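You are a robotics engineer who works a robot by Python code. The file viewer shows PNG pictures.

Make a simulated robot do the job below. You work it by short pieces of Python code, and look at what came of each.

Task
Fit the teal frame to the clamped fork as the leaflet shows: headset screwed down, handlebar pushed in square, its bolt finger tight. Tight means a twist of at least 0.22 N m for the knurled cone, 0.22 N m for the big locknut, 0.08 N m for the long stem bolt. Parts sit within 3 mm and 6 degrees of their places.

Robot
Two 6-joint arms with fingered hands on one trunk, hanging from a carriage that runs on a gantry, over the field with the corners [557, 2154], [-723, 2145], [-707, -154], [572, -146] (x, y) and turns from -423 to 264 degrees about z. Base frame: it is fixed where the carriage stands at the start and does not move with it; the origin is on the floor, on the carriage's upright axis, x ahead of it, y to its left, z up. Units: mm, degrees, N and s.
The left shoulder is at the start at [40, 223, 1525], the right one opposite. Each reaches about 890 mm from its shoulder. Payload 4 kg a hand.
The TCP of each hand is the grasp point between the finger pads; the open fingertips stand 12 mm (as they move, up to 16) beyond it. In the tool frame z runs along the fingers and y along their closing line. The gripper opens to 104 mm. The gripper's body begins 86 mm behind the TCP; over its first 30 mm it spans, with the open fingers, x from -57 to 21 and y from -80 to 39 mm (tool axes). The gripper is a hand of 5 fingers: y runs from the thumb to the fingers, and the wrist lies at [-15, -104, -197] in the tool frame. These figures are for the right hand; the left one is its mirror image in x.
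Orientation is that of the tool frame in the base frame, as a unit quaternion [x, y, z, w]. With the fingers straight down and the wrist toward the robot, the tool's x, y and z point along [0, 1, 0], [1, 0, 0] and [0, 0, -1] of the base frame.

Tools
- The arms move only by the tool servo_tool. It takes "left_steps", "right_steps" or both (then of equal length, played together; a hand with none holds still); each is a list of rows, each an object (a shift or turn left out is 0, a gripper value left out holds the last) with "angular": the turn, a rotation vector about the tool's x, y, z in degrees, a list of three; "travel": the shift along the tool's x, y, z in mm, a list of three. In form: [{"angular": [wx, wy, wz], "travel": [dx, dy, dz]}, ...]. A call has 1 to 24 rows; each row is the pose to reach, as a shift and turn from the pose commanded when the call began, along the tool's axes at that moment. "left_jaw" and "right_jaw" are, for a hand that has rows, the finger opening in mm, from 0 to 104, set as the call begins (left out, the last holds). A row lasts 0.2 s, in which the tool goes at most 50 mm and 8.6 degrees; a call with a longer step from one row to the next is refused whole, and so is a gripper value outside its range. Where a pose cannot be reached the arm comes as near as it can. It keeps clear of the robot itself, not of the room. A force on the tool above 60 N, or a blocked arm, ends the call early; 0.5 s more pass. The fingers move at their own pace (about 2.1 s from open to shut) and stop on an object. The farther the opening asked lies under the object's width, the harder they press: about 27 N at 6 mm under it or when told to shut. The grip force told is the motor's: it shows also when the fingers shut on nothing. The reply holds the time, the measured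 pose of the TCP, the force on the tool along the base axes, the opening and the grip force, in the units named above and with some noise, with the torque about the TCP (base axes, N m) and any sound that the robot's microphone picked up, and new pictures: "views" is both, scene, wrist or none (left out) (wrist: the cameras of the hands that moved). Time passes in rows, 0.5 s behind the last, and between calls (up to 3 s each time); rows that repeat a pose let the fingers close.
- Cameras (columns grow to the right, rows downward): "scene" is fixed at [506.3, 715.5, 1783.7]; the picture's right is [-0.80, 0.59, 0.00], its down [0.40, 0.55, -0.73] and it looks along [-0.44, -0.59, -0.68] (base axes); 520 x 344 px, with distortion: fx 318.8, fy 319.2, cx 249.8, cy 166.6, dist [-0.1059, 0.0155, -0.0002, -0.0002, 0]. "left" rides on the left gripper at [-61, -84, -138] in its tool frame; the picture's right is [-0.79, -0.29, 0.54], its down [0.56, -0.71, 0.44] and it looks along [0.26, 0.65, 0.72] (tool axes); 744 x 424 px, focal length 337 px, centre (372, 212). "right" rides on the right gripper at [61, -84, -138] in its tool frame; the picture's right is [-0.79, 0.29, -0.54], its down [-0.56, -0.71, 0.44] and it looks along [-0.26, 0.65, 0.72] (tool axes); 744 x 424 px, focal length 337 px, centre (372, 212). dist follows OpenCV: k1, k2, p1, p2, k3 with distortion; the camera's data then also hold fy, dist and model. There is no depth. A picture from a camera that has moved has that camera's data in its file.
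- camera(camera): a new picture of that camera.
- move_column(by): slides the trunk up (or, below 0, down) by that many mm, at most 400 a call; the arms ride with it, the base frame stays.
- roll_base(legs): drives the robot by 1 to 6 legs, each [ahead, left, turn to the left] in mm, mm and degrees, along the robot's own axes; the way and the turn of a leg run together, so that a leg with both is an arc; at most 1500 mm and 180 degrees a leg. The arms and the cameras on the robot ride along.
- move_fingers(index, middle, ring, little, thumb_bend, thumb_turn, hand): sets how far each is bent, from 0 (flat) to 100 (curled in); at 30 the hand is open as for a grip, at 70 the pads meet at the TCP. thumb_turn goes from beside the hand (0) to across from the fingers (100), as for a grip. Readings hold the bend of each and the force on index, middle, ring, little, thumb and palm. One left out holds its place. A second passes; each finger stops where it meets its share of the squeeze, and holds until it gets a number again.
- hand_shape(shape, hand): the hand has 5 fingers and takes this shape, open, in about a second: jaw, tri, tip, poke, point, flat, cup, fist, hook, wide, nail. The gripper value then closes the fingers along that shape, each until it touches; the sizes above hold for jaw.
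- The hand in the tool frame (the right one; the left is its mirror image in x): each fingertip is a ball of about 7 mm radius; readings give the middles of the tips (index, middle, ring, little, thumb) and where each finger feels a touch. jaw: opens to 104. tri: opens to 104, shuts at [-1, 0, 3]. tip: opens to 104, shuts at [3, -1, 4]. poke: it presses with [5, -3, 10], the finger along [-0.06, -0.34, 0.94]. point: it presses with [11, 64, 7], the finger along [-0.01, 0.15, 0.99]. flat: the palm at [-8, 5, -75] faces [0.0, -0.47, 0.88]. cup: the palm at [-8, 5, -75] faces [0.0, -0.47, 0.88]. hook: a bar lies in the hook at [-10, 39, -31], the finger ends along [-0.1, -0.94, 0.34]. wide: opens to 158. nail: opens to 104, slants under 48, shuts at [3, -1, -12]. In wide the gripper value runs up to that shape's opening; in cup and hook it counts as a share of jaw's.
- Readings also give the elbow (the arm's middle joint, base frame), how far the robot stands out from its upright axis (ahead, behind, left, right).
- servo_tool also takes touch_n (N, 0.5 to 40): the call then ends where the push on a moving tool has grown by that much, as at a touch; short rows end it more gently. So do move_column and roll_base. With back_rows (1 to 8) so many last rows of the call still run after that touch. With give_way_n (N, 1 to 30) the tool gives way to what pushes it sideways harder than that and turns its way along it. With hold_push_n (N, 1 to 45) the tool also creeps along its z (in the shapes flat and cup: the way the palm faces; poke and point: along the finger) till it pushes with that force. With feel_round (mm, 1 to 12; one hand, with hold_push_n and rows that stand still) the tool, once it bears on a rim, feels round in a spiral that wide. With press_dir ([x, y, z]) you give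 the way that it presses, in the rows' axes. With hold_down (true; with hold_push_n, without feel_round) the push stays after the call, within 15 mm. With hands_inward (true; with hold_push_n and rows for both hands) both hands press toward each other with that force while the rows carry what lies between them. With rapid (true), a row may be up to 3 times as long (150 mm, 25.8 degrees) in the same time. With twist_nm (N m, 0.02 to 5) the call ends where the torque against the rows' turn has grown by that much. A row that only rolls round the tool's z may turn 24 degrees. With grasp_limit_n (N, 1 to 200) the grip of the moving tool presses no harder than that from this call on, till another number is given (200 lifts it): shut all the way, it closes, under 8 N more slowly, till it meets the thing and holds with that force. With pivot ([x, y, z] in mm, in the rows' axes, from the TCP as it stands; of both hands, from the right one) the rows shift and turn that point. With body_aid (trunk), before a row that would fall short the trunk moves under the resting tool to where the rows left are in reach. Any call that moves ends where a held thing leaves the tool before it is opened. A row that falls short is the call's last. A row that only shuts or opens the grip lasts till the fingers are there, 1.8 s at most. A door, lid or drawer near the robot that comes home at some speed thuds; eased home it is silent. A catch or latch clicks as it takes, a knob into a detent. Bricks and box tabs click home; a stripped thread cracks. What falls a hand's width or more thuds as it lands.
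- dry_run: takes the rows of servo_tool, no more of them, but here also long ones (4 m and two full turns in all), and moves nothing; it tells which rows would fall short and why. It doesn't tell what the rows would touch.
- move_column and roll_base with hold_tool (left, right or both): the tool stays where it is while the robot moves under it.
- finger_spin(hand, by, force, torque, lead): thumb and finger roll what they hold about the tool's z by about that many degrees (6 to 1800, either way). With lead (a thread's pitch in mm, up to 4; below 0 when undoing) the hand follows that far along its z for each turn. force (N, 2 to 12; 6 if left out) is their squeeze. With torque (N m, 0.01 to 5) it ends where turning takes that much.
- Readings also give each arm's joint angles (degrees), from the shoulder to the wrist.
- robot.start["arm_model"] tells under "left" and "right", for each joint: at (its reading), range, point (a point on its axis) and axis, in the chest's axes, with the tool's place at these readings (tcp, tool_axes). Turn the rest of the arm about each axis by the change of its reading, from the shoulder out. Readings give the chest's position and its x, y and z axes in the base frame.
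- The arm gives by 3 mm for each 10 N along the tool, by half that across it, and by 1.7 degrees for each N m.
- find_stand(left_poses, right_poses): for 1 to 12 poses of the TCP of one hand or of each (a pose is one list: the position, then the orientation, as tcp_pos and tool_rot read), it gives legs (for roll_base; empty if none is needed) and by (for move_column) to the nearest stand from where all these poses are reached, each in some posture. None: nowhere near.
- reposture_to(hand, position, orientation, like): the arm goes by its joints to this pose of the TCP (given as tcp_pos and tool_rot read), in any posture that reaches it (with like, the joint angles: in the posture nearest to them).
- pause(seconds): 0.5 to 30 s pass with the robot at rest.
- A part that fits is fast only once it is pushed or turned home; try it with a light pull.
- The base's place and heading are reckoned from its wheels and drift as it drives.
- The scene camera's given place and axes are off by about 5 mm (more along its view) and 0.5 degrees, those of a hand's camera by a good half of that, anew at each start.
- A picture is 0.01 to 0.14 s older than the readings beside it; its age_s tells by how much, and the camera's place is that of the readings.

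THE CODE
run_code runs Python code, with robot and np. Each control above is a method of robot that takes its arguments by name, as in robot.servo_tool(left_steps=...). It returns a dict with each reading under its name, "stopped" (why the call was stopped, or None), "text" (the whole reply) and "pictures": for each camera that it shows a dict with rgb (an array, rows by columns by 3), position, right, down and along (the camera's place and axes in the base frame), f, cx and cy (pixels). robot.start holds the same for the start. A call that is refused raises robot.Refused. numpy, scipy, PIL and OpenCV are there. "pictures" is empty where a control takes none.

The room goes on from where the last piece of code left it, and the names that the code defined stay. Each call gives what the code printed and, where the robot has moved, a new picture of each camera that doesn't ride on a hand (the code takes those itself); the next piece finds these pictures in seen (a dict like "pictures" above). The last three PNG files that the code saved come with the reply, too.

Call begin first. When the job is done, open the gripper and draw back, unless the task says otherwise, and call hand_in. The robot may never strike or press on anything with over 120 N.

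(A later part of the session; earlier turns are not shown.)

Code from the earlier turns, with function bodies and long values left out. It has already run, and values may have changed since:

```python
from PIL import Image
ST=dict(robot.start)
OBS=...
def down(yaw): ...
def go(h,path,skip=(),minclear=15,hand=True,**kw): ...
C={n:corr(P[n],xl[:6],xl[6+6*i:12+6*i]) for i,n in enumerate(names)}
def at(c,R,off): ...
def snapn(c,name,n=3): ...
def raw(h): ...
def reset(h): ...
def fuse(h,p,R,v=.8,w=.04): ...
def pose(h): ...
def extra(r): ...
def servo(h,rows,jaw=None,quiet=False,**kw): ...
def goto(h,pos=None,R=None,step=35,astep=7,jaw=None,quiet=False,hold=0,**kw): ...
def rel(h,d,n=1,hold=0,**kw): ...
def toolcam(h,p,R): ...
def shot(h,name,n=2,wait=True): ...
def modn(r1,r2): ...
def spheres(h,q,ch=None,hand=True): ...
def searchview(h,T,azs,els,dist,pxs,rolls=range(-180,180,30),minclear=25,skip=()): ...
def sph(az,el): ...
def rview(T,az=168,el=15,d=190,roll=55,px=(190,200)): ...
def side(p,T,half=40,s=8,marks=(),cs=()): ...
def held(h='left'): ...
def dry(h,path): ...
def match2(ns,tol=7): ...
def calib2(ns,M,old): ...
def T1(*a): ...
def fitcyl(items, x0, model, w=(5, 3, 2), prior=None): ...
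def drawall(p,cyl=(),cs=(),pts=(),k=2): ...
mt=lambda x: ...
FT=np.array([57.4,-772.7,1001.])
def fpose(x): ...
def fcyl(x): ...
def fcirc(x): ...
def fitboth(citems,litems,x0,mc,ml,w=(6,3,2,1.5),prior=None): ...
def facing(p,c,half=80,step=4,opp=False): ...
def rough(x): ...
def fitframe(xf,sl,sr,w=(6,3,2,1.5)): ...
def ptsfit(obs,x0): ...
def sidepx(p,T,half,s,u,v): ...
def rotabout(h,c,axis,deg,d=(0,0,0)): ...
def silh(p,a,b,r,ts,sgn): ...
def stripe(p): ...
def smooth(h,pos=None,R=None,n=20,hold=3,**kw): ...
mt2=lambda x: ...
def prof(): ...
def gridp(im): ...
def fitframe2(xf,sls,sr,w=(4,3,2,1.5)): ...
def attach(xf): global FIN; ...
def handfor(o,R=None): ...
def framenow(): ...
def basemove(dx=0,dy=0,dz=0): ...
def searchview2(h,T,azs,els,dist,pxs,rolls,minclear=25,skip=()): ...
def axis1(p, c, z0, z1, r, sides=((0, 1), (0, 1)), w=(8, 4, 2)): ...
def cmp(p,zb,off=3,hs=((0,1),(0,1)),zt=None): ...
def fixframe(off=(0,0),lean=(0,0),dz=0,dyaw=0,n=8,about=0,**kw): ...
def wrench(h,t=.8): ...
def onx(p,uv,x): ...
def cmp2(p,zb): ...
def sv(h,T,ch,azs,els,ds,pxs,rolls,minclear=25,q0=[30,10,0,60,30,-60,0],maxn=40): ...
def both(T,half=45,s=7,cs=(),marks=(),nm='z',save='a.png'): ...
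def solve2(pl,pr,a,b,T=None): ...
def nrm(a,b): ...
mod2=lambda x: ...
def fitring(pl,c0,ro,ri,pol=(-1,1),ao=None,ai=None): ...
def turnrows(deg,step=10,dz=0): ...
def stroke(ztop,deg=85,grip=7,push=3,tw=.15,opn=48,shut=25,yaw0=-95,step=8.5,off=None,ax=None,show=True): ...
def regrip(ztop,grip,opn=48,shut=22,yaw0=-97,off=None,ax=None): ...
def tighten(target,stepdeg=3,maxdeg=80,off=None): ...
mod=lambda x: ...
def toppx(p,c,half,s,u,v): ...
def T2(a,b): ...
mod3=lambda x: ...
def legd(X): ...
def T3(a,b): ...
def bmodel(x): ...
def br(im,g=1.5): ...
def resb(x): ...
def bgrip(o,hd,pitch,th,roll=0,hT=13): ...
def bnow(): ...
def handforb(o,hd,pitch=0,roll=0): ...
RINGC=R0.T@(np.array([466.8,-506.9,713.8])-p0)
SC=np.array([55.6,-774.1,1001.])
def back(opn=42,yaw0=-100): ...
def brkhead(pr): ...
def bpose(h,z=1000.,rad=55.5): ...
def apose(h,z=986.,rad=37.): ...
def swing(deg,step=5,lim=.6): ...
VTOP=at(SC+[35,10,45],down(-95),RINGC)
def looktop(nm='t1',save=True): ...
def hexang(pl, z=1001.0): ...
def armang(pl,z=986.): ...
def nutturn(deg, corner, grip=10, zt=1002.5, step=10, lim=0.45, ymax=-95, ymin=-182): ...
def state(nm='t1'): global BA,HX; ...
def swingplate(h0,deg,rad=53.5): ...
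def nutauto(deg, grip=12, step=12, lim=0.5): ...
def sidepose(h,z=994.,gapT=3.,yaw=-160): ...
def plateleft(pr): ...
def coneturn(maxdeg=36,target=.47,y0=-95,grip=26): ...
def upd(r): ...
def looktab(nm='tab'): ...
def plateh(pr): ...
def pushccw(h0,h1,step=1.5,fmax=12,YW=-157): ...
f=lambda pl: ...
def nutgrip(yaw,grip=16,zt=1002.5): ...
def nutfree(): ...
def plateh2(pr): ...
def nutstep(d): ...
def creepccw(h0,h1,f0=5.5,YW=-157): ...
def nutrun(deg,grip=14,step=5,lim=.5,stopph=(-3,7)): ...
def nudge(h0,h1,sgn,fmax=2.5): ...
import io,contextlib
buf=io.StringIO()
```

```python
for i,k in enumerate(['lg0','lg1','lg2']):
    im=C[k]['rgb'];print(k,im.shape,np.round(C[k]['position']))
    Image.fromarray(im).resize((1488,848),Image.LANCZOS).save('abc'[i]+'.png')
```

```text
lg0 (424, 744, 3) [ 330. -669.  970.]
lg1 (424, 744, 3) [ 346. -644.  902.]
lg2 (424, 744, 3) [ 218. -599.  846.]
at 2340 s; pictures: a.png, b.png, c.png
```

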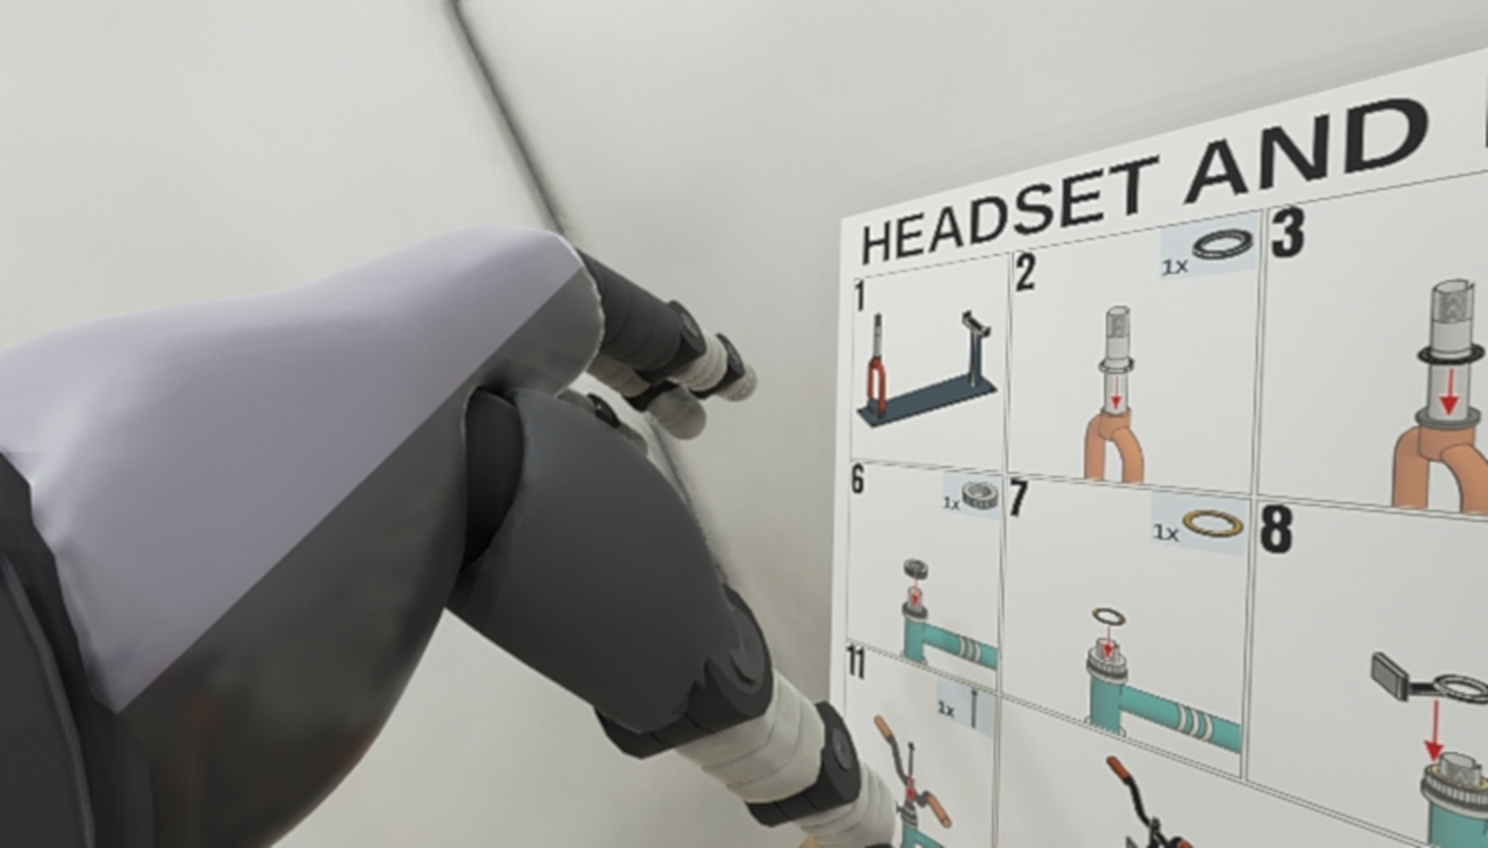

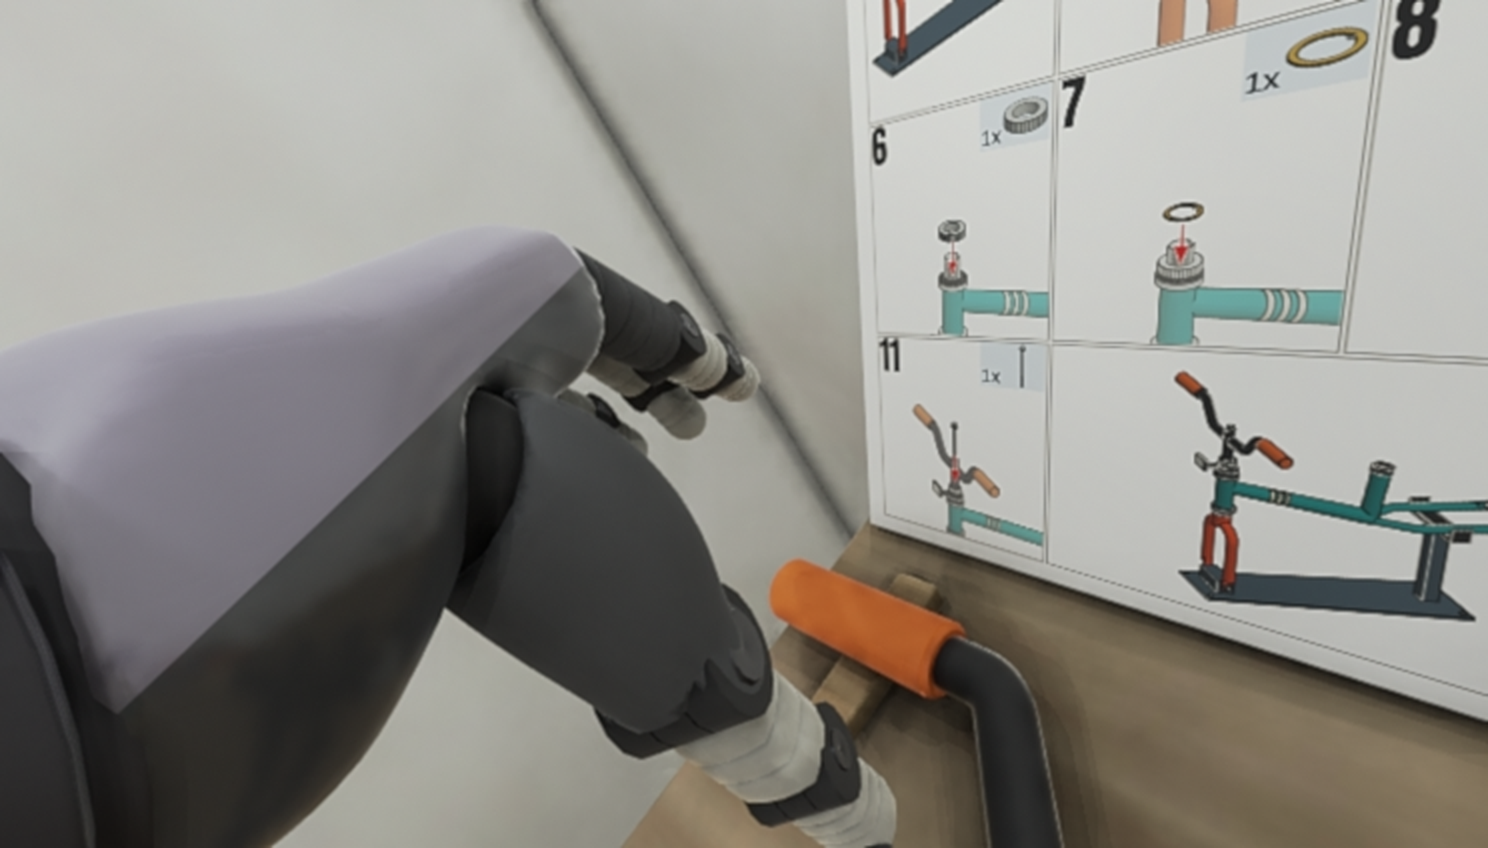

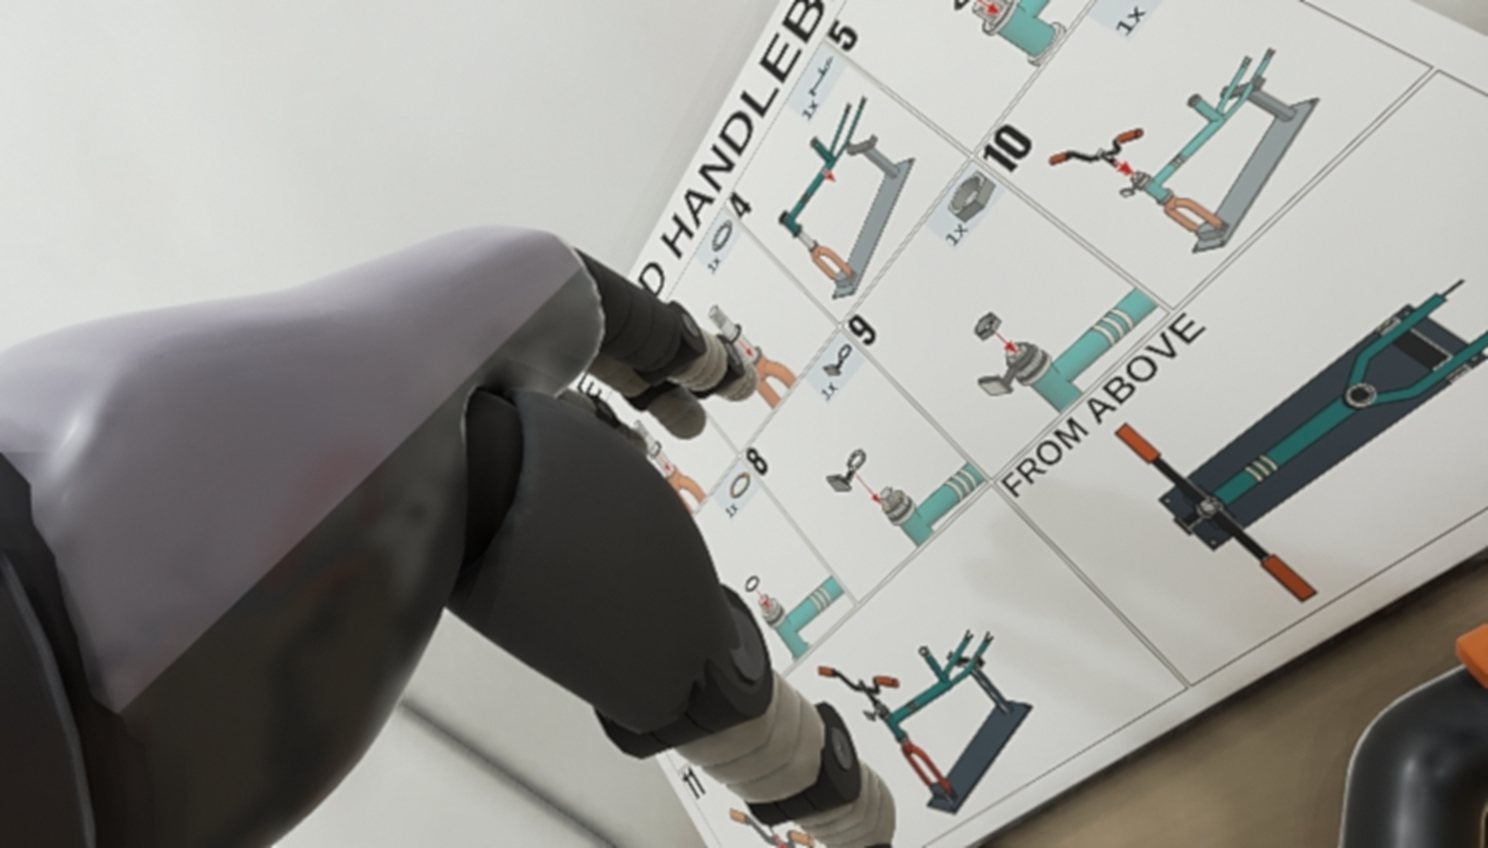

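```python
r=goto('left',*VTOP,step=25,quiet=True);shot('right','E0',n=8);shot('left','E0l',n=4,wait=False)
def slipccw(h0,h1,fmax=12.5,YW=-157,step=1.2):
    r=goto('left',*at(SC+[0,0,45],down(YW),RINGC),step=25,quiet=True,jaw=40)
    with contextlib.redirect_stdout(io.StringIO()):
        r=go('left',[sidepose(h0,1045,6,YW),sidepose(h0,1020,6,YW)],skip=('brk',),jaw=40,step=25,minclear=10)
    r=goto('left',*sidepose(h0,996,6,YW),step=4,touch_n=2,hold=1,quiet=True)
    if r['stopped']: return
    r=goto('left',*sidepose(h0,996,1,YW),step=2,hold=1,quiet=True);h=h0-1;out=[]
    for i in range(34):
        h+=step;r=goto('left',*sidepose(h,996,0,YW),step=1,hold=1,quiet=True)
        F,T=wrench('left',.5);Fn=np.linalg.norm(F)
        pr=shot('right','t4',n=2,wait=False);ph=plateh(pr);out.append((round(float(Fn),1),float(ph)))
        if Fn>fmax or r['stopped'] or ph>=h1: break
    print(out)
    r=goto('left',*sidepose(h,996,16,YW),step=2,hold=1,quiet=True)
    r=rel('left',[0,0,50],n=5,quiet=True)
slipccw(3.7,19)
state();print(plateh(C['t1r']));shot('right','E1',n=8)
Image.fromarray(np.hstack([br(side(C[k],FT+[0,0,-14],28,13),1.1) for k in ('E0','E1')])).save('b.png')
```

```text
[(0.2, 3.8), (0.6, 3.8), (1.3, 4.2), (2.9, 4.6), (3.4, 6.8), (5.6, 7.6), (7.1, 8.0), (0.7, 13.0), (0.8, 13.7), (0.9, 14.0), (0.6, 15.5), (0.5, 17.5), (0.7, 19.0)]
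hex [  55.59 -774.72   54.67] arm [np.float64(18.5), np.float64(18.0), np.float64(18.0)]
18.7
at 2372 s; pictures: scene, a.png, b.png
```

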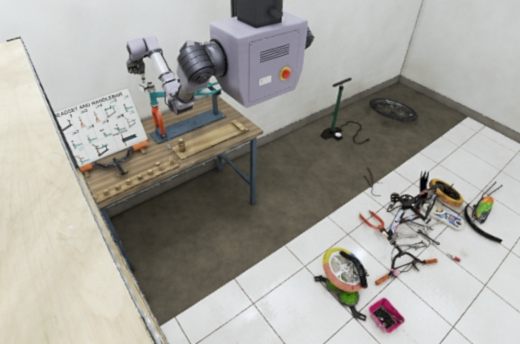

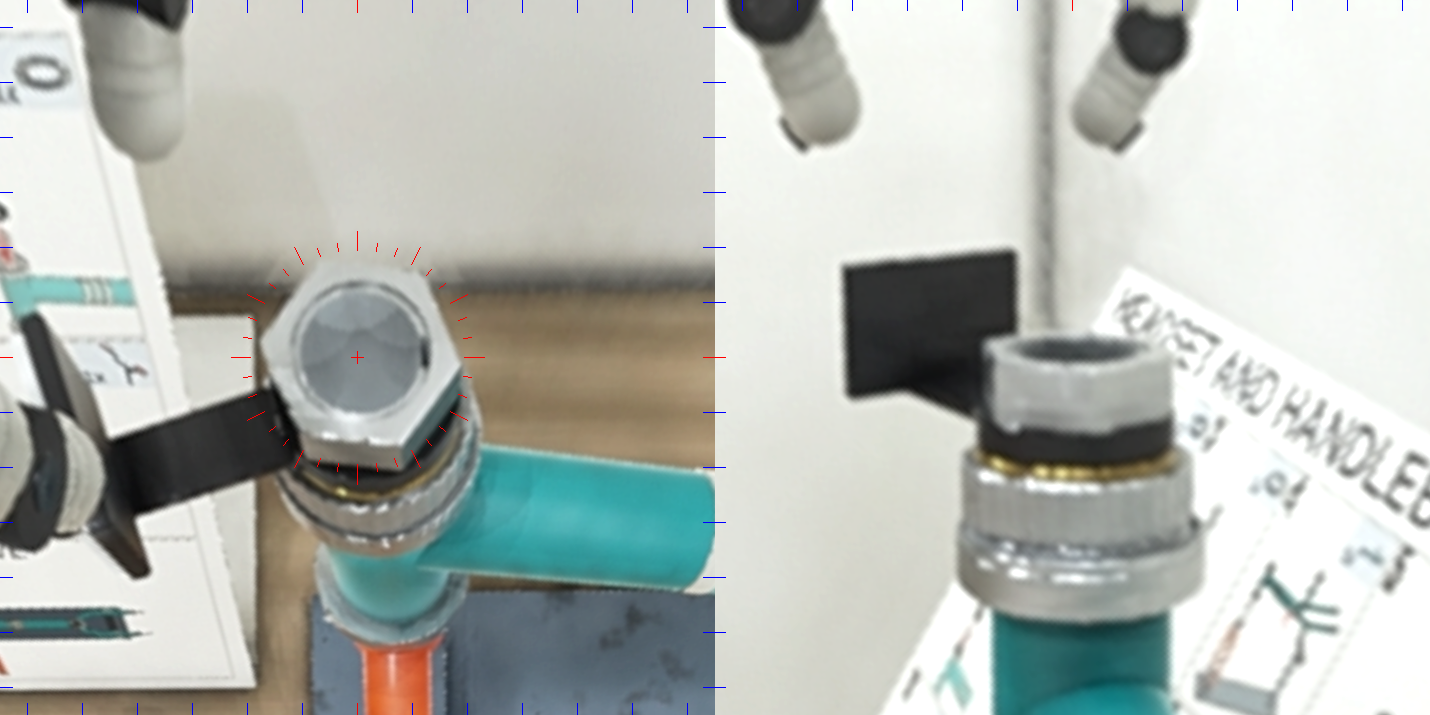

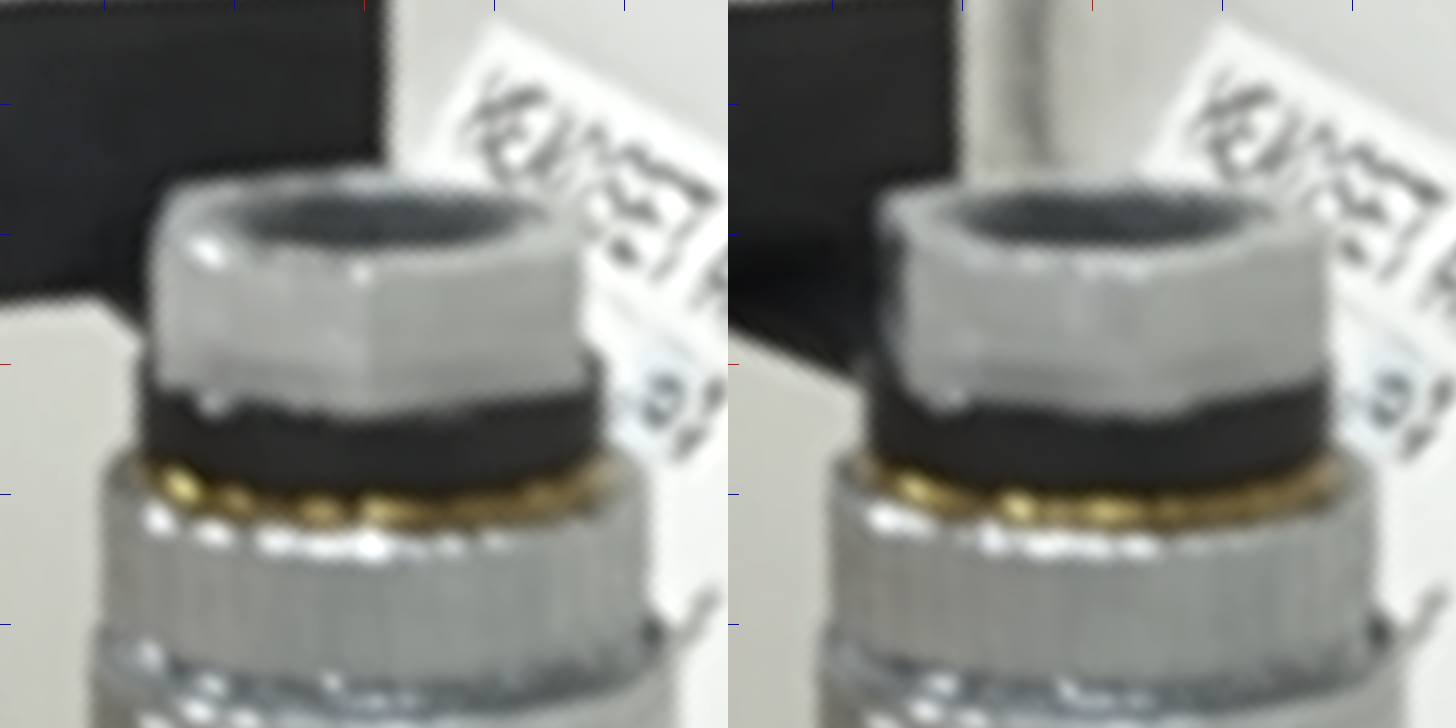

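```python
c=HX[2];y0=[y for y in (c-22+60*k for k in range(-6,3)) if -160<=y<=-95][0]
nutgrip(y0,10)
shot('right','L1',n=6)
for i in range(4):
    r=rel('left',[0,0,1.0],n=1,hold=1,quiet=True);F,T=wrench('left',.5);print(F,pose('left')[0].round(1))
    if abs(F[2])>3.5: break
shot('right','L2',n=6)
Image.fromarray(np.hstack([br(side(C[k],FT+[0,0,-12],30,12),1.2) for k in ('L1','L2')])).save('b.png')
NL=i+1
```

```text
gap 28.5 F [0.3, 0.8, -1.8] [[-5.7, 14.0, 3.8], None, None, None, [-0.2, -17.7, 3.0]]
[ 0.11 -1.   -2.83] [  57.4 -778.2 1002. ]
[ 1.01  0.35 -3.05] [  57.4 -778.2 1003. ]
[ 0.65 -0.49 -3.51] [  57.4 -778.2 1004. ]
at 2382 s; pictures: scene, b.png
```

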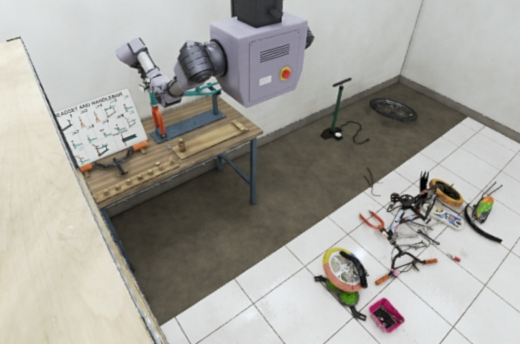

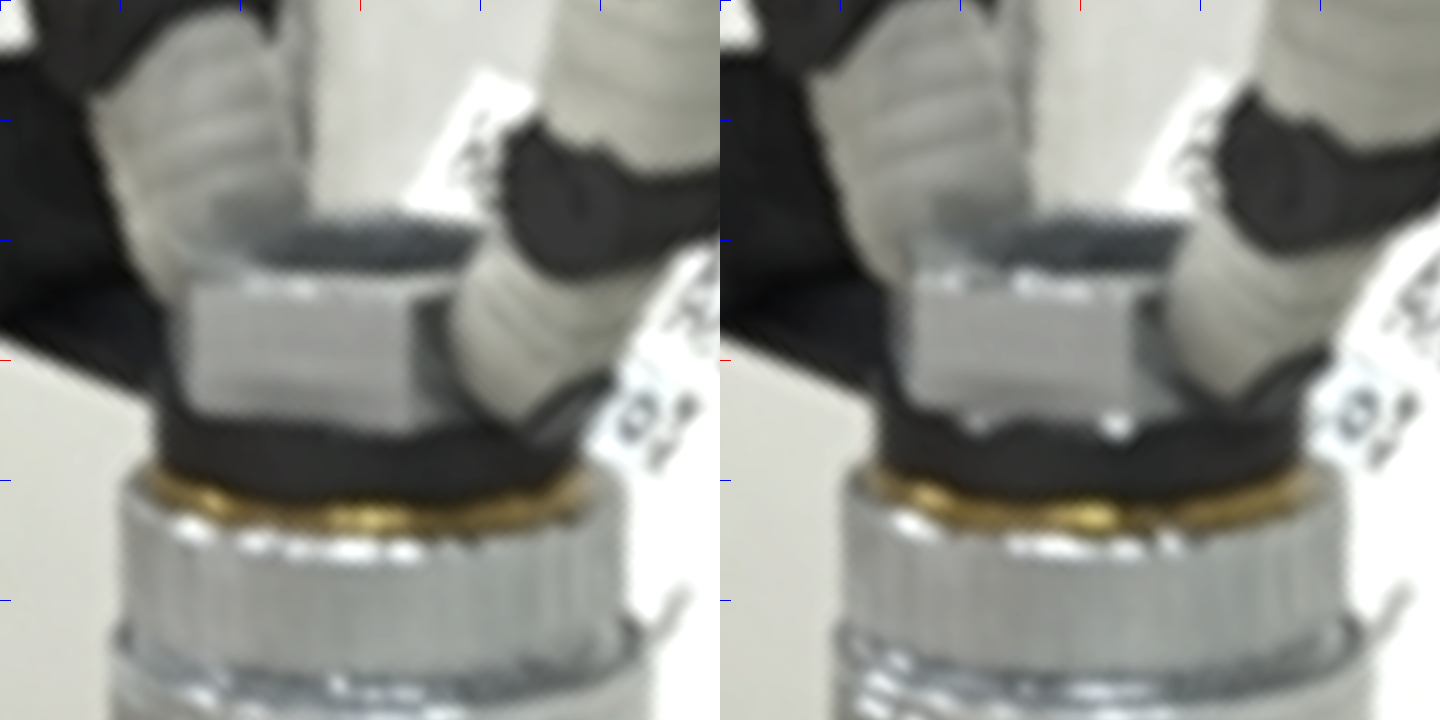

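```python
r=rel('left',[0,0,-3.],n=2,hold=1,quiet=True,touch_n=6);print(r['left_ft_force'])
for i in range(8):
    tz,ph=nutstep(3)
    if tz>.15: break
r=servo('left',turnrows(-4,4),pivot=(RINGC+[0,0,5.]).tolist(),quiet=True)
nutfree();state();print(plateh(C['t1r']))
im=looktab();C['tabE']=C['tab']
Image.fromarray(np.hstack([f(C['tabA']),f(C['tabE'])])).save('b.png')
r=goto('left',*at(SC+[0,0,42],down(-150),RINGC),step=25,quiet=True,jaw=40)
```

```text
[-0.3, -0.3, -0.5]
3 tz 0.05 F [ 0.01 -0.23 -0.14] plate 18.1 gap 26.9
3 tz 0.12 F [-0.18 -0.33 -0.09] plate 18.0 gap 28.1
3 tz 0.19 F [-1.09 -0.35  1.3 ] plate 18.0 gap 28.8
hex [  55.73 -773.93   52.34] arm [np.float64(19.0), np.float64(18.5), np.float64(19.0)]
17.6
at 2398 s; pictures: scene, a.png, b.png
```

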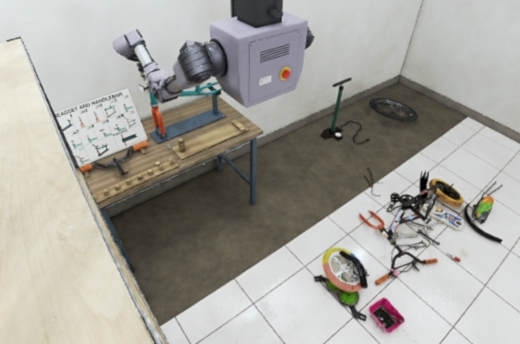

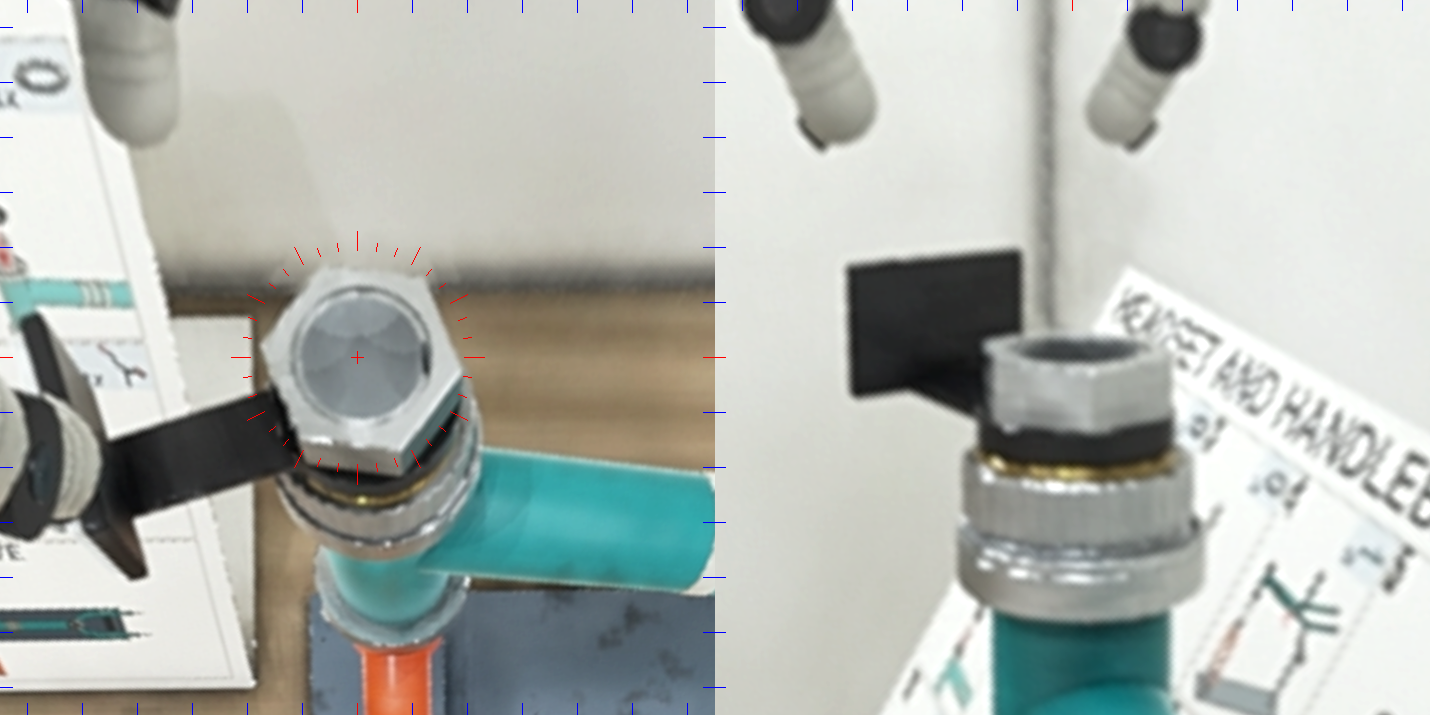

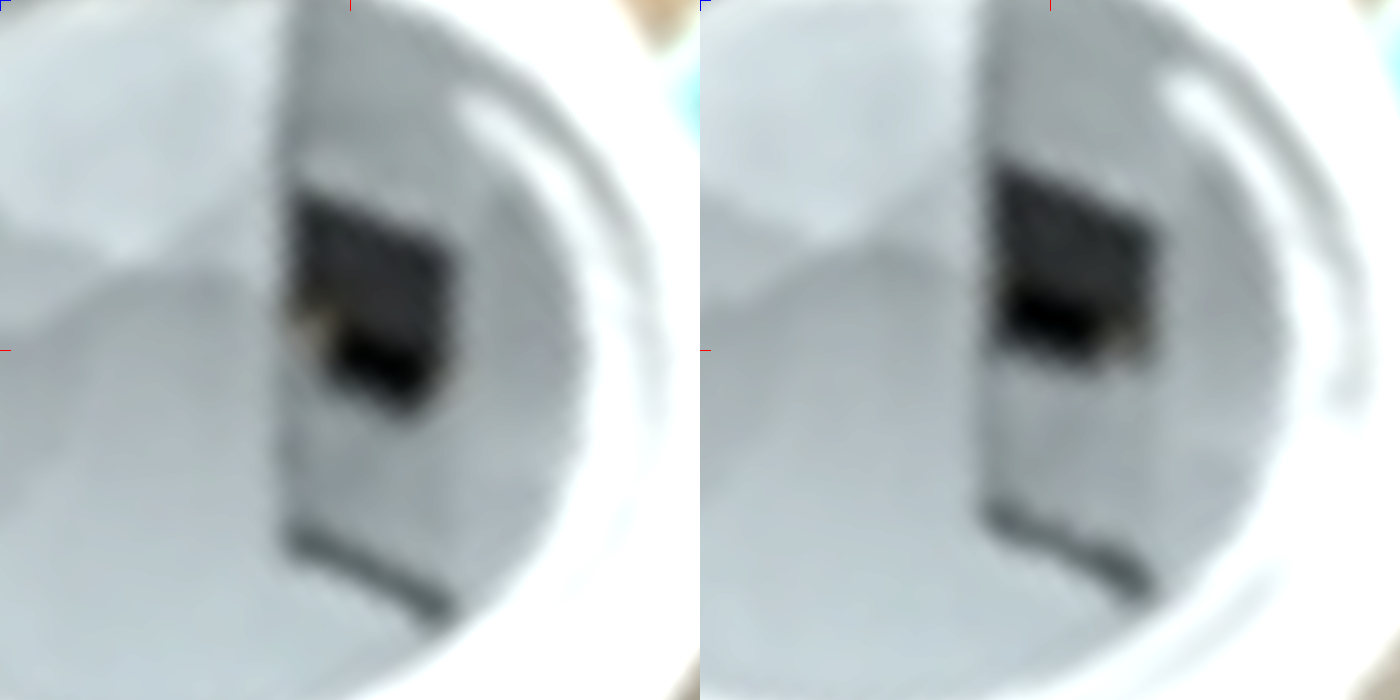

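```python
def nudge2(h0,legs,rad=53.5,z=999):
    r=goto('left',*bpose(h0,1035,rad),jaw=54,step=25,quiet=True)
    r=goto('left',*bpose(h0,z,rad),step=6,touch_n=2,hold=1,quiet=True)
    if not r['stopped']:
        r=rel('left',[0,0,0],n=1,hold=3,jaw=43,quiet=True);h=h0
        for h1,sgn,fmax in legs:
            out=[]
            for k in range(36):
                h+=sgn*1.1
                r=goto('left',*bpose(h,z,rad),step=2,hold=1,quiet=True)
                F,T=wrench('left',.5);ph=plateh2(shot('right','t4',n=2,wait=False));out.append((round(float(F[1]),1),float(ph)))
                if np.linalg.norm(F)>fmax or sgn*(ph-h1)>=0 or abs(h-ph)>14: break
            print(sgn,out)
        r=goto('left',*bpose(ph,z,rad),step=2,hold=1,quiet=True)
        r=rel('left',[0,0,0],n=1,hold=2,jaw=56,quiet=True)
    r=rel('left',[0,0,35],n=4,quiet=True);r=rel('left',[0,0,0],n=1,hold=1,jaw=40,quiet=True)
    state();print(plateh(C['t1r']))
nudge2(17.6,[(22,1,3),(6.5,-1,10)])
```

```text
1 [(0.1, 17.7), (-0.4, 18.0), (-0.1, 18.3), (-0.9, 19.9), (-0.8, 20.6), (-0.4, 21.4), (-0.5, 22.7)]
-1 [(-0.0, 22.4), (-0.1, 22.2), (-0.4, 22.2), (0.3, 22.2), (0.1, 22.1), (0.8, 21.7), (1.0, 21.7), (1.9, 21.2), (3.5, 20.9), (4.3, 20.0), (5.0, 19.5), (5.9, 18.6), (6.7, 18.2), (7.2, 17.3), (7.8, 16.2), (8.5, 15.1), (9.4, 13.9)]
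hex [  56.51 -773.91   51.33] arm [np.float64(17.0), np.float64(16.5), np.float64(16.5)]
16.4
at 2440 s; pictures: scene, a.png
```

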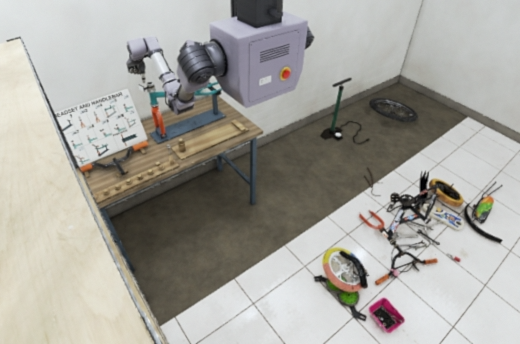

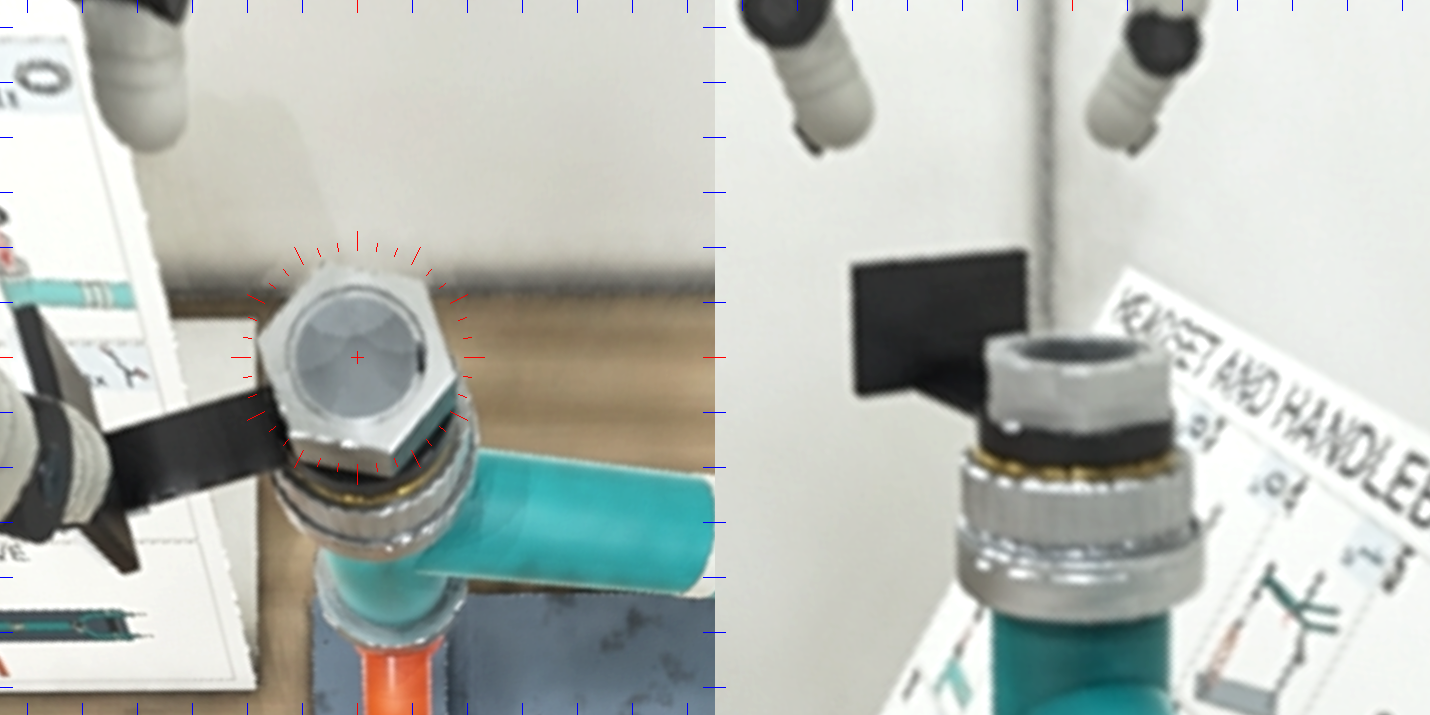

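```python
print(C['tab']['position'],np.linalg.norm(C['tab']['position']-SC),C['t1']['position'],C['t1r']['position'])
```

```text
[ 137.88 -721.58 1162.15] 188.10494166053115 [  41.66 -675.44 1182.57] [-269.08 -684.69 1070.76]
at 2440 s; pictures: none, as the robot has not moved
```

```python
print({k:v for k,v in OBS.items()})
ch=None
out=sv('left',SC+[0,0,-3],None,[30,60,90,120],[15,25],[95,115],[(600,300),(620,200),(620,100),(500,80),(372,60),(500,370)],[-60,-30,0,30,60],minclear=18,q0=ST['left_joint angles'],maxn=60)
print(len(out))
```

```text
{'shelf': <function <lambda> at 0x7f822f098b80>, 'bench': <function <lambda> at 0x7f822fa04220>, 'wall': <function <lambda> at 0x7f822fa042c0>, 'leaf': <function <lambda> at 0x7f822fa04360>, 'fork': <function legd at 0x7f822f0d8220>, 'frame': <function <lambda> at 0x7f822f0da7a0>, 'bolt': <function <lambda> at 0x7f822fa044a0>, 'rest': <function <lambda> at 0x7f822fa04400>, 'bar': <function <lambda> at 0x7f822fa209a0>, 'parts': <function <lambda> at 0x7f822f050ea0>, 'peg': <function <lambda> at 0x7f822fa23600>, 'brk': <function <lambda> at 0x7f822fa045e0>}
0 30 15 115 (600, 300) 30 [  54. -860. 1046.] [  51.   17.    0.   36.  112.  -71. -101.] (19, 'brk', 'f4')
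1 30 15 115 (600, 300) 60 [  29. -830. 1074.] [  45.   17.    0.   53.  109.  -78. -117.] (25, 'brk', 'cam')
2 30 15 115 (620, 200) 0 [  96. -866.  957.] [ 42.  16.   0.  49.  87. -50. -52.] (20, 'brk', 'f4')
3 30 15 115 (620, 200) 30 [  87. -877. 1010.] [ 43.  17.   0.  52.  97. -55. -83.] (25, 'brk', 'f4')
4 30 15 115 (620, 200) 60 [  64. -864. 1058.] [  40.   18.    0.   61.  103.  -61. -108.] (25, 'brk', 'cam')
5 30 15 115 (620, 100) 0 [ 114. -856.  930.] [ 41.  15.   0.  53.  67. -52. -42.] (25, 'brk', 'cam')
6 30 15 115 (620, 100) 30 [ 111. -881.  987.] [ 39.  15.   0.  61.  77. -49. -71.] (25, 'brk', 'cam')
7 30 15 115 (620, 100) 60 [  91. -879. 1046.] [  36.   17.    0.   70.   88.  -50. -100.] (25, 'brk', 'cam')
8 30 15 115 (500, 80) 60 [  77. -874. 1032.] [  36.   12.    0.   75.   70.  -56. -105.] (25, 'brk', 'cam')
9 30 15 115 (372, 60) 60 [  83. -875. 1003.] [  36.    6.    0.   77.   45.  -61. -109.] (20, 'brk', 'palm')
10 30 15 115 (500, 370) 0 [  -5. -787. 1048.] [  49.   14.    0.   49.   98.  -95. -120.] (21, 'fork', 'f4')
11 30 15 115 (500, 370) 30 [ -15. -760. 1030.] [  40.   12.    0.   70.   86.  -99. -136.] (20, 'fork', 'f4')
12 30 25 115 (600, 300) 30 [  48. -863. 1037.] [ 48.  16.   0.  47.  98. -67. -89.] (21, 'brk', 'f4')
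13 30 25 115 (600, 300) 60 [  18. -836. 1063.] [  46.   15.    0.   58.   96.  -78. -109.] (28, 'brk', 'cam')
14 30 25 115 (620, 200) 30 [  85. -878. 1005.] [ 43.  15.   0.  58.  80. -56. -72.] (25, 'brk', 'f4')
15 30 25 115 (620, 200) 60 [  55. -869. 1050.] [ 42.  15.   0.  65.  87. -62. -98.] (28, 'brk', 'cam')
16 30 25 115 (620, 100) -30 [ 115. -800.  896.] [ 38.  13.   0.  59.  47. -66.  -5.] (25, 'frame', 'f4')
17 30 25 115 (620, 100) 0 [ 124. -850.  933.] [ 41.  13.   0.  58.  51. -57. -34.] (28, 'brk', 'cam')
18 30 25 115 (620, 100) 30 [ 113. -880.  986.] [ 41.  13.   0.  64.  60. -53. -62.] (28, 'brk', 'cam')
19 30 25 115 (620, 100) 60 [  85. -883. 1042.] [ 38.  13.   0.  72.  71. -54. -91.] (28, 'brk', 'cam')
20 30 25 115 (500, 80) 30 [  96. -872.  977.] [ 44.  10.   0.  62.  52. -64. -76.] (24, 'brk', 'palm')
21 30 25 115 (500, 80) 60 [  72. -876. 1026.] [  39.    9.    0.   75.   56.  -63. -101.] (28, 'brk', 'cam')
22 30 25 115 (372, 60) 60 [  83. -875.  998.] [  39.    3.    0.   74.   33.  -67. -108.] (26, 'brk', 'palm')
23 30 25 115 (500, 370) 0 [ -11. -791. 1037.] [  51.   11.    0.   51.   87.  -96. -113.] (21, 'fork', 'f4')
24 30 25 115 (500, 370) 30 [ -19. -762. 1020.] [  43.    8.    0.   70.   75. -103. -130.] (20, 'fork', 'f4')
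25 30 25 115 (500, 370) 60 [ -16. -742.  993.] [  36.    5.    0.   83.   59. -108. -154.] (19, 'fork', 'f4')
26 60 15 95 (600, 300) 60 [  51. -853. 1068.] [  27.   14.    0.   84.   91.  -41. -103.] (22, 'brk', 'f4')
27 60 15 95 (620, 100) 0 [ 137. -833.  925.] [ 23.   6.   0.  77.  19. -34.   7.] (21, 'brk', 'palm')
28 60 15 95 (620, 100) 30 [ 148. -856.  982.] [ 24.   6.   0.  80.  22. -27. -22.] (21, 'brk', 'palm')
29 60 15 95 (620, 100) 60 [ 130. -864. 1041.] [ 23.   5.   0.  87.  34. -24. -60.] (28, 'brk', 'f4')
30 60 15 95 (500, 80) 60 [ 114. -867. 1027.] [ 26.   2.   0.  86.  24. -37. -72.] (22, 'brk', 'f4')
31 60 15 95 (500, 370) 0 [   0. -833. 1042.] [  33.   11.    0.   78.   85.  -62. -104.] (23, 'fork', 'f4')
32 60 15 95 (500, 370) 30 [ -23. -814. 1025.] [  31.    5.    0.   86.   66.  -72. -120.] (23, 'fork', 'f4')
33 60 15 95 (500, 370) 60 [ -33. -799.  996.] [  28.   -3.    0.   91.   45.  -79. -141.] (22, 'fork', 'f4')
34 60 15 115 (600, 300) 60 [  60. -836. 1074.] [  25.   16.    0.   88.   91.  -40. -100.] (23, 'brk', 'f4')
35 60 15 115 (620, 200) 0 [ 137. -833.  957.] [ 20.   9.   0.  81.  33. -24.   2.] (22, 'brk', 'f4')
36 60 15 115 (620, 200) 30 [ 134. -848. 1010.] [ 21.  11.   0.  86.  50. -23. -38.] (21, 'brk', 'f4')
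37 60 15 115 (620, 200) 60 [ 108. -848. 1058.] [ 22.  12.   0.  92.  65. -28. -77.] (22, 'brk', 'f4')
38 60 15 115 (620, 100) 0 [ 147. -816.  930.] [ 20.   8.   0.  82.  20. -36.   9.] (31, 'brk', 'palm')
39 60 15 115 (620, 100) 30 [ 157. -839.  987.] [ 21.   8.   0.  85.  22. -28. -20.] (32, 'brk', 'palm')
40 60 15 115 (620, 100) 60 [ 139. -847. 1046.] [ 21.   7.   0.  92.  34. -26. -57.] (38, 'brk', 'f4')
41 60 15 115 (500, 80) 60 [ 124. -850. 1032.] [ 24.   3.   0.  91.  24. -39. -70.] (31, 'brk', 'f4')
42 60 15 115 (500, 370) 0 [  10. -816. 1048.] [  30.   13.    0.   83.   86.  -62. -101.] (20, 'fork', 'f4')
43 60 15 115 (500, 370) 30 [ -13. -797. 1030.] [  28.    7.    0.   91.   67.  -73. -117.] (20, 'fork', 'f4')
44 60 15 115 (500, 370) 60 [ -23. -782. 1001.] [  25.   -1.    0.   96.   46.  -81. -140.] (19, 'fork', 'f4')
45 60 25 95 (600, 300) 60 [  45. -863. 1055.] [ 30.  10.   0.  83.  73. -46. -88.] (24, 'brk', 'f4')
46 60 25 95 (620, 100) 0 [ 144. -822.  924.] [ 25.   6.   0.  78.  12. -46.   9.] (20, 'brk', 'palm')
47 60 25 95 (620, 100) 30 [ 149. -853.  978.] [ 27.   5.   0.  80.  14. -38. -20.] (21, 'brk', 'palm')
48 60 25 95 (620, 100) 60 [ 126. -870. 1033.] [ 27.   3.   0.  85.  23. -34. -55.] (28, 'brk', 'f4')
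49 60 25 95 (500, 80) 60 [ 112. -871. 1017.] [ 31.  -0.   0.  83.  16. -46. -70.] (22, 'brk', 'f4')
50 60 25 95 (500, 370) 0 [  -3. -838. 1028.] [ 36.   8.   0.  76.  73. -67. -95.] (22, 'fork', 'f4')
51 60 25 95 (500, 370) 30 [ -24. -817. 1012.] [  35.    2.    0.   82.   57.  -79. -113.] (23, 'fork', 'f4')
52 60 25 95 (500, 370) 60 [ -32. -798.  984.] [  32.   -5.    0.   86.   38.  -87. -137.] (21, 'fork', 'f4')
53 60 25 115 (600, 300) 60 [  54. -847. 1063.] [ 28.  12.   0.  88.  72. -47. -85.] (24, 'brk', 'f4')
54 60 25 115 (620, 200) 30 [ 133. -850. 1005.] [ 24.   9.   0.  86.  34. -33. -28.] (21, 'brk', 'f4')
55 60 25 115 (620, 200) 60 [ 103. -856. 1050.] [ 25.   9.   0.  90.  48. -37. -65.] (22, 'brk', 'f4')
56 60 25 115 (620, 100) -30 [ 120. -767.  896.] [ 19.   7.   0.  85.  17. -58.  35.] (25, 'brk', 'palm')
57 60 25 115 (620, 100) 0 [ 153. -806.  933.] [ 23.   7.   0.  83.  13. -48.  10.] (31, 'brk', 'palm')
58 60 25 115 (620, 100) 30 [ 158. -838.  986.] [ 25.   6.   0.  85.  15. -40. -19.] (33, 'brk', 'palm')
59 60 25 115 (620, 100) 60 [ 135. -854. 1042.] [ 25.   5.   0.  90.  23. -37. -53.] (38, 'brk', 'f4')
99
at 2440 s; pictures: none, as the robot has not moved
```

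```python
p,R,q=out[53]
r=go('left',[(p+[0,0,30],R),(p,R)],step=20,minclear=15)
shot('left','H1',n=10)
p,R,q=out[34]
r=go('left',[(p,R)],step=10,minclear=15)
shot('left','H2',n=10)
Image.fromarray(np.hstack([br(side(C[k],SC+[0,0,-12],26,15),1.1) for k in ('H1','H2')])).save('a.png')
```

```text
check left err 0.0 margin 20 dq 18 clear (24, 'brk', 'f4') q [ 28.  12.   0.  88.  72. -47. -85.]
t 2443.5 stopped: None
  left [53.1, -847.3, 1062.2] [0.769, -0.407, 0.102, 0.482] F [0.5, -0.5, -0.4] T [-0.03, 0.05, 0.03] gap 39.1 gf 0.1 ff [0.1, 0.0, 0.1, 0.1, 0.1, 0.2] J [27.5, 11.8, 0.0, 88.3, 72.5, -46.2, -85.2]
check left err 0.0 margin 37 dq 10 clear (23, 'brk', 'f4') q [  25.   16.    0.   88.   91.  -40. -100.]
t 2444.9 stopped: None
  left [61.2, -837.0, 1071.6] [0.736, -0.378, 0.101, 0.552] F [0.1, 0.0, 0.0] T [-0.01, 0.01, -0.01] gap 39.1 gf 0.2 ff [0.1, 0.1, 0.0, 0.1, 0.0, 0.0] J [24.3, 15.4, 0.0, 88.6, 90.6, -40.1, -99.2]
at 2445 s; pictures: scene, a.png
```

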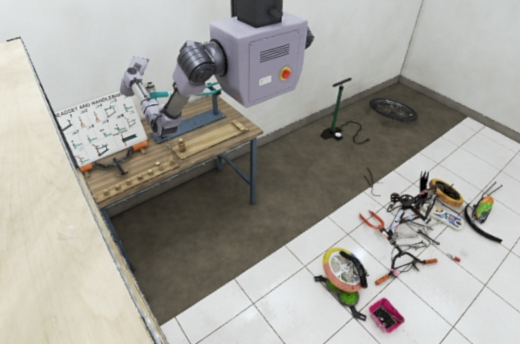

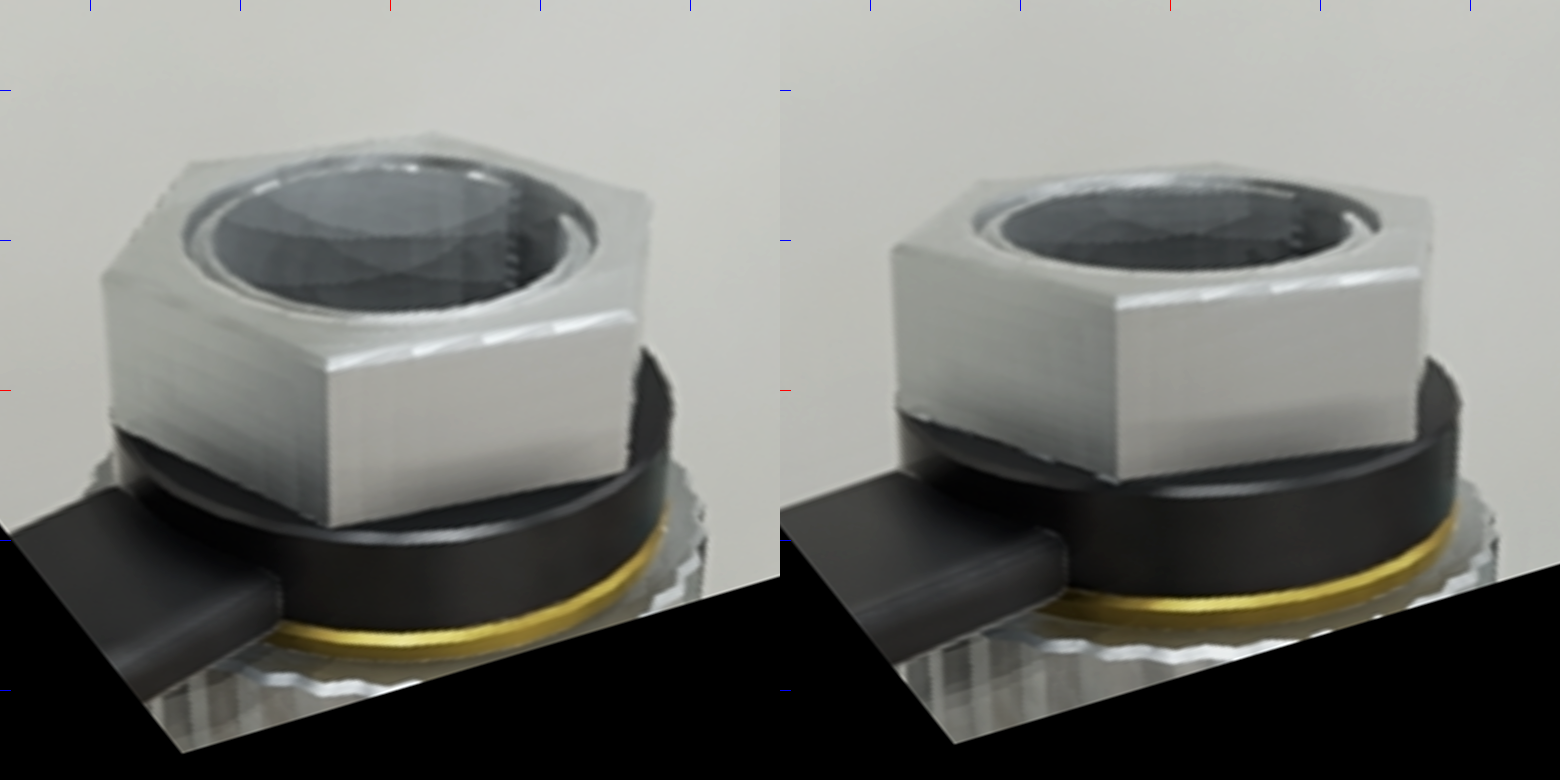

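```python
ims=[br(side(C[k],SC+[0,0,-1.5],16,48),1.0)[330:1130] for k in ('H1','H2')]
im=np.vstack([ims[0][30:700],ims[1][130:620]])
im=np.clip((im.astype(float)-60)*1.7,0,255).astype(np.uint8)
Image.fromarray(im).save('a.png')
```

```text
at 2445 s; pictures: a.png
```

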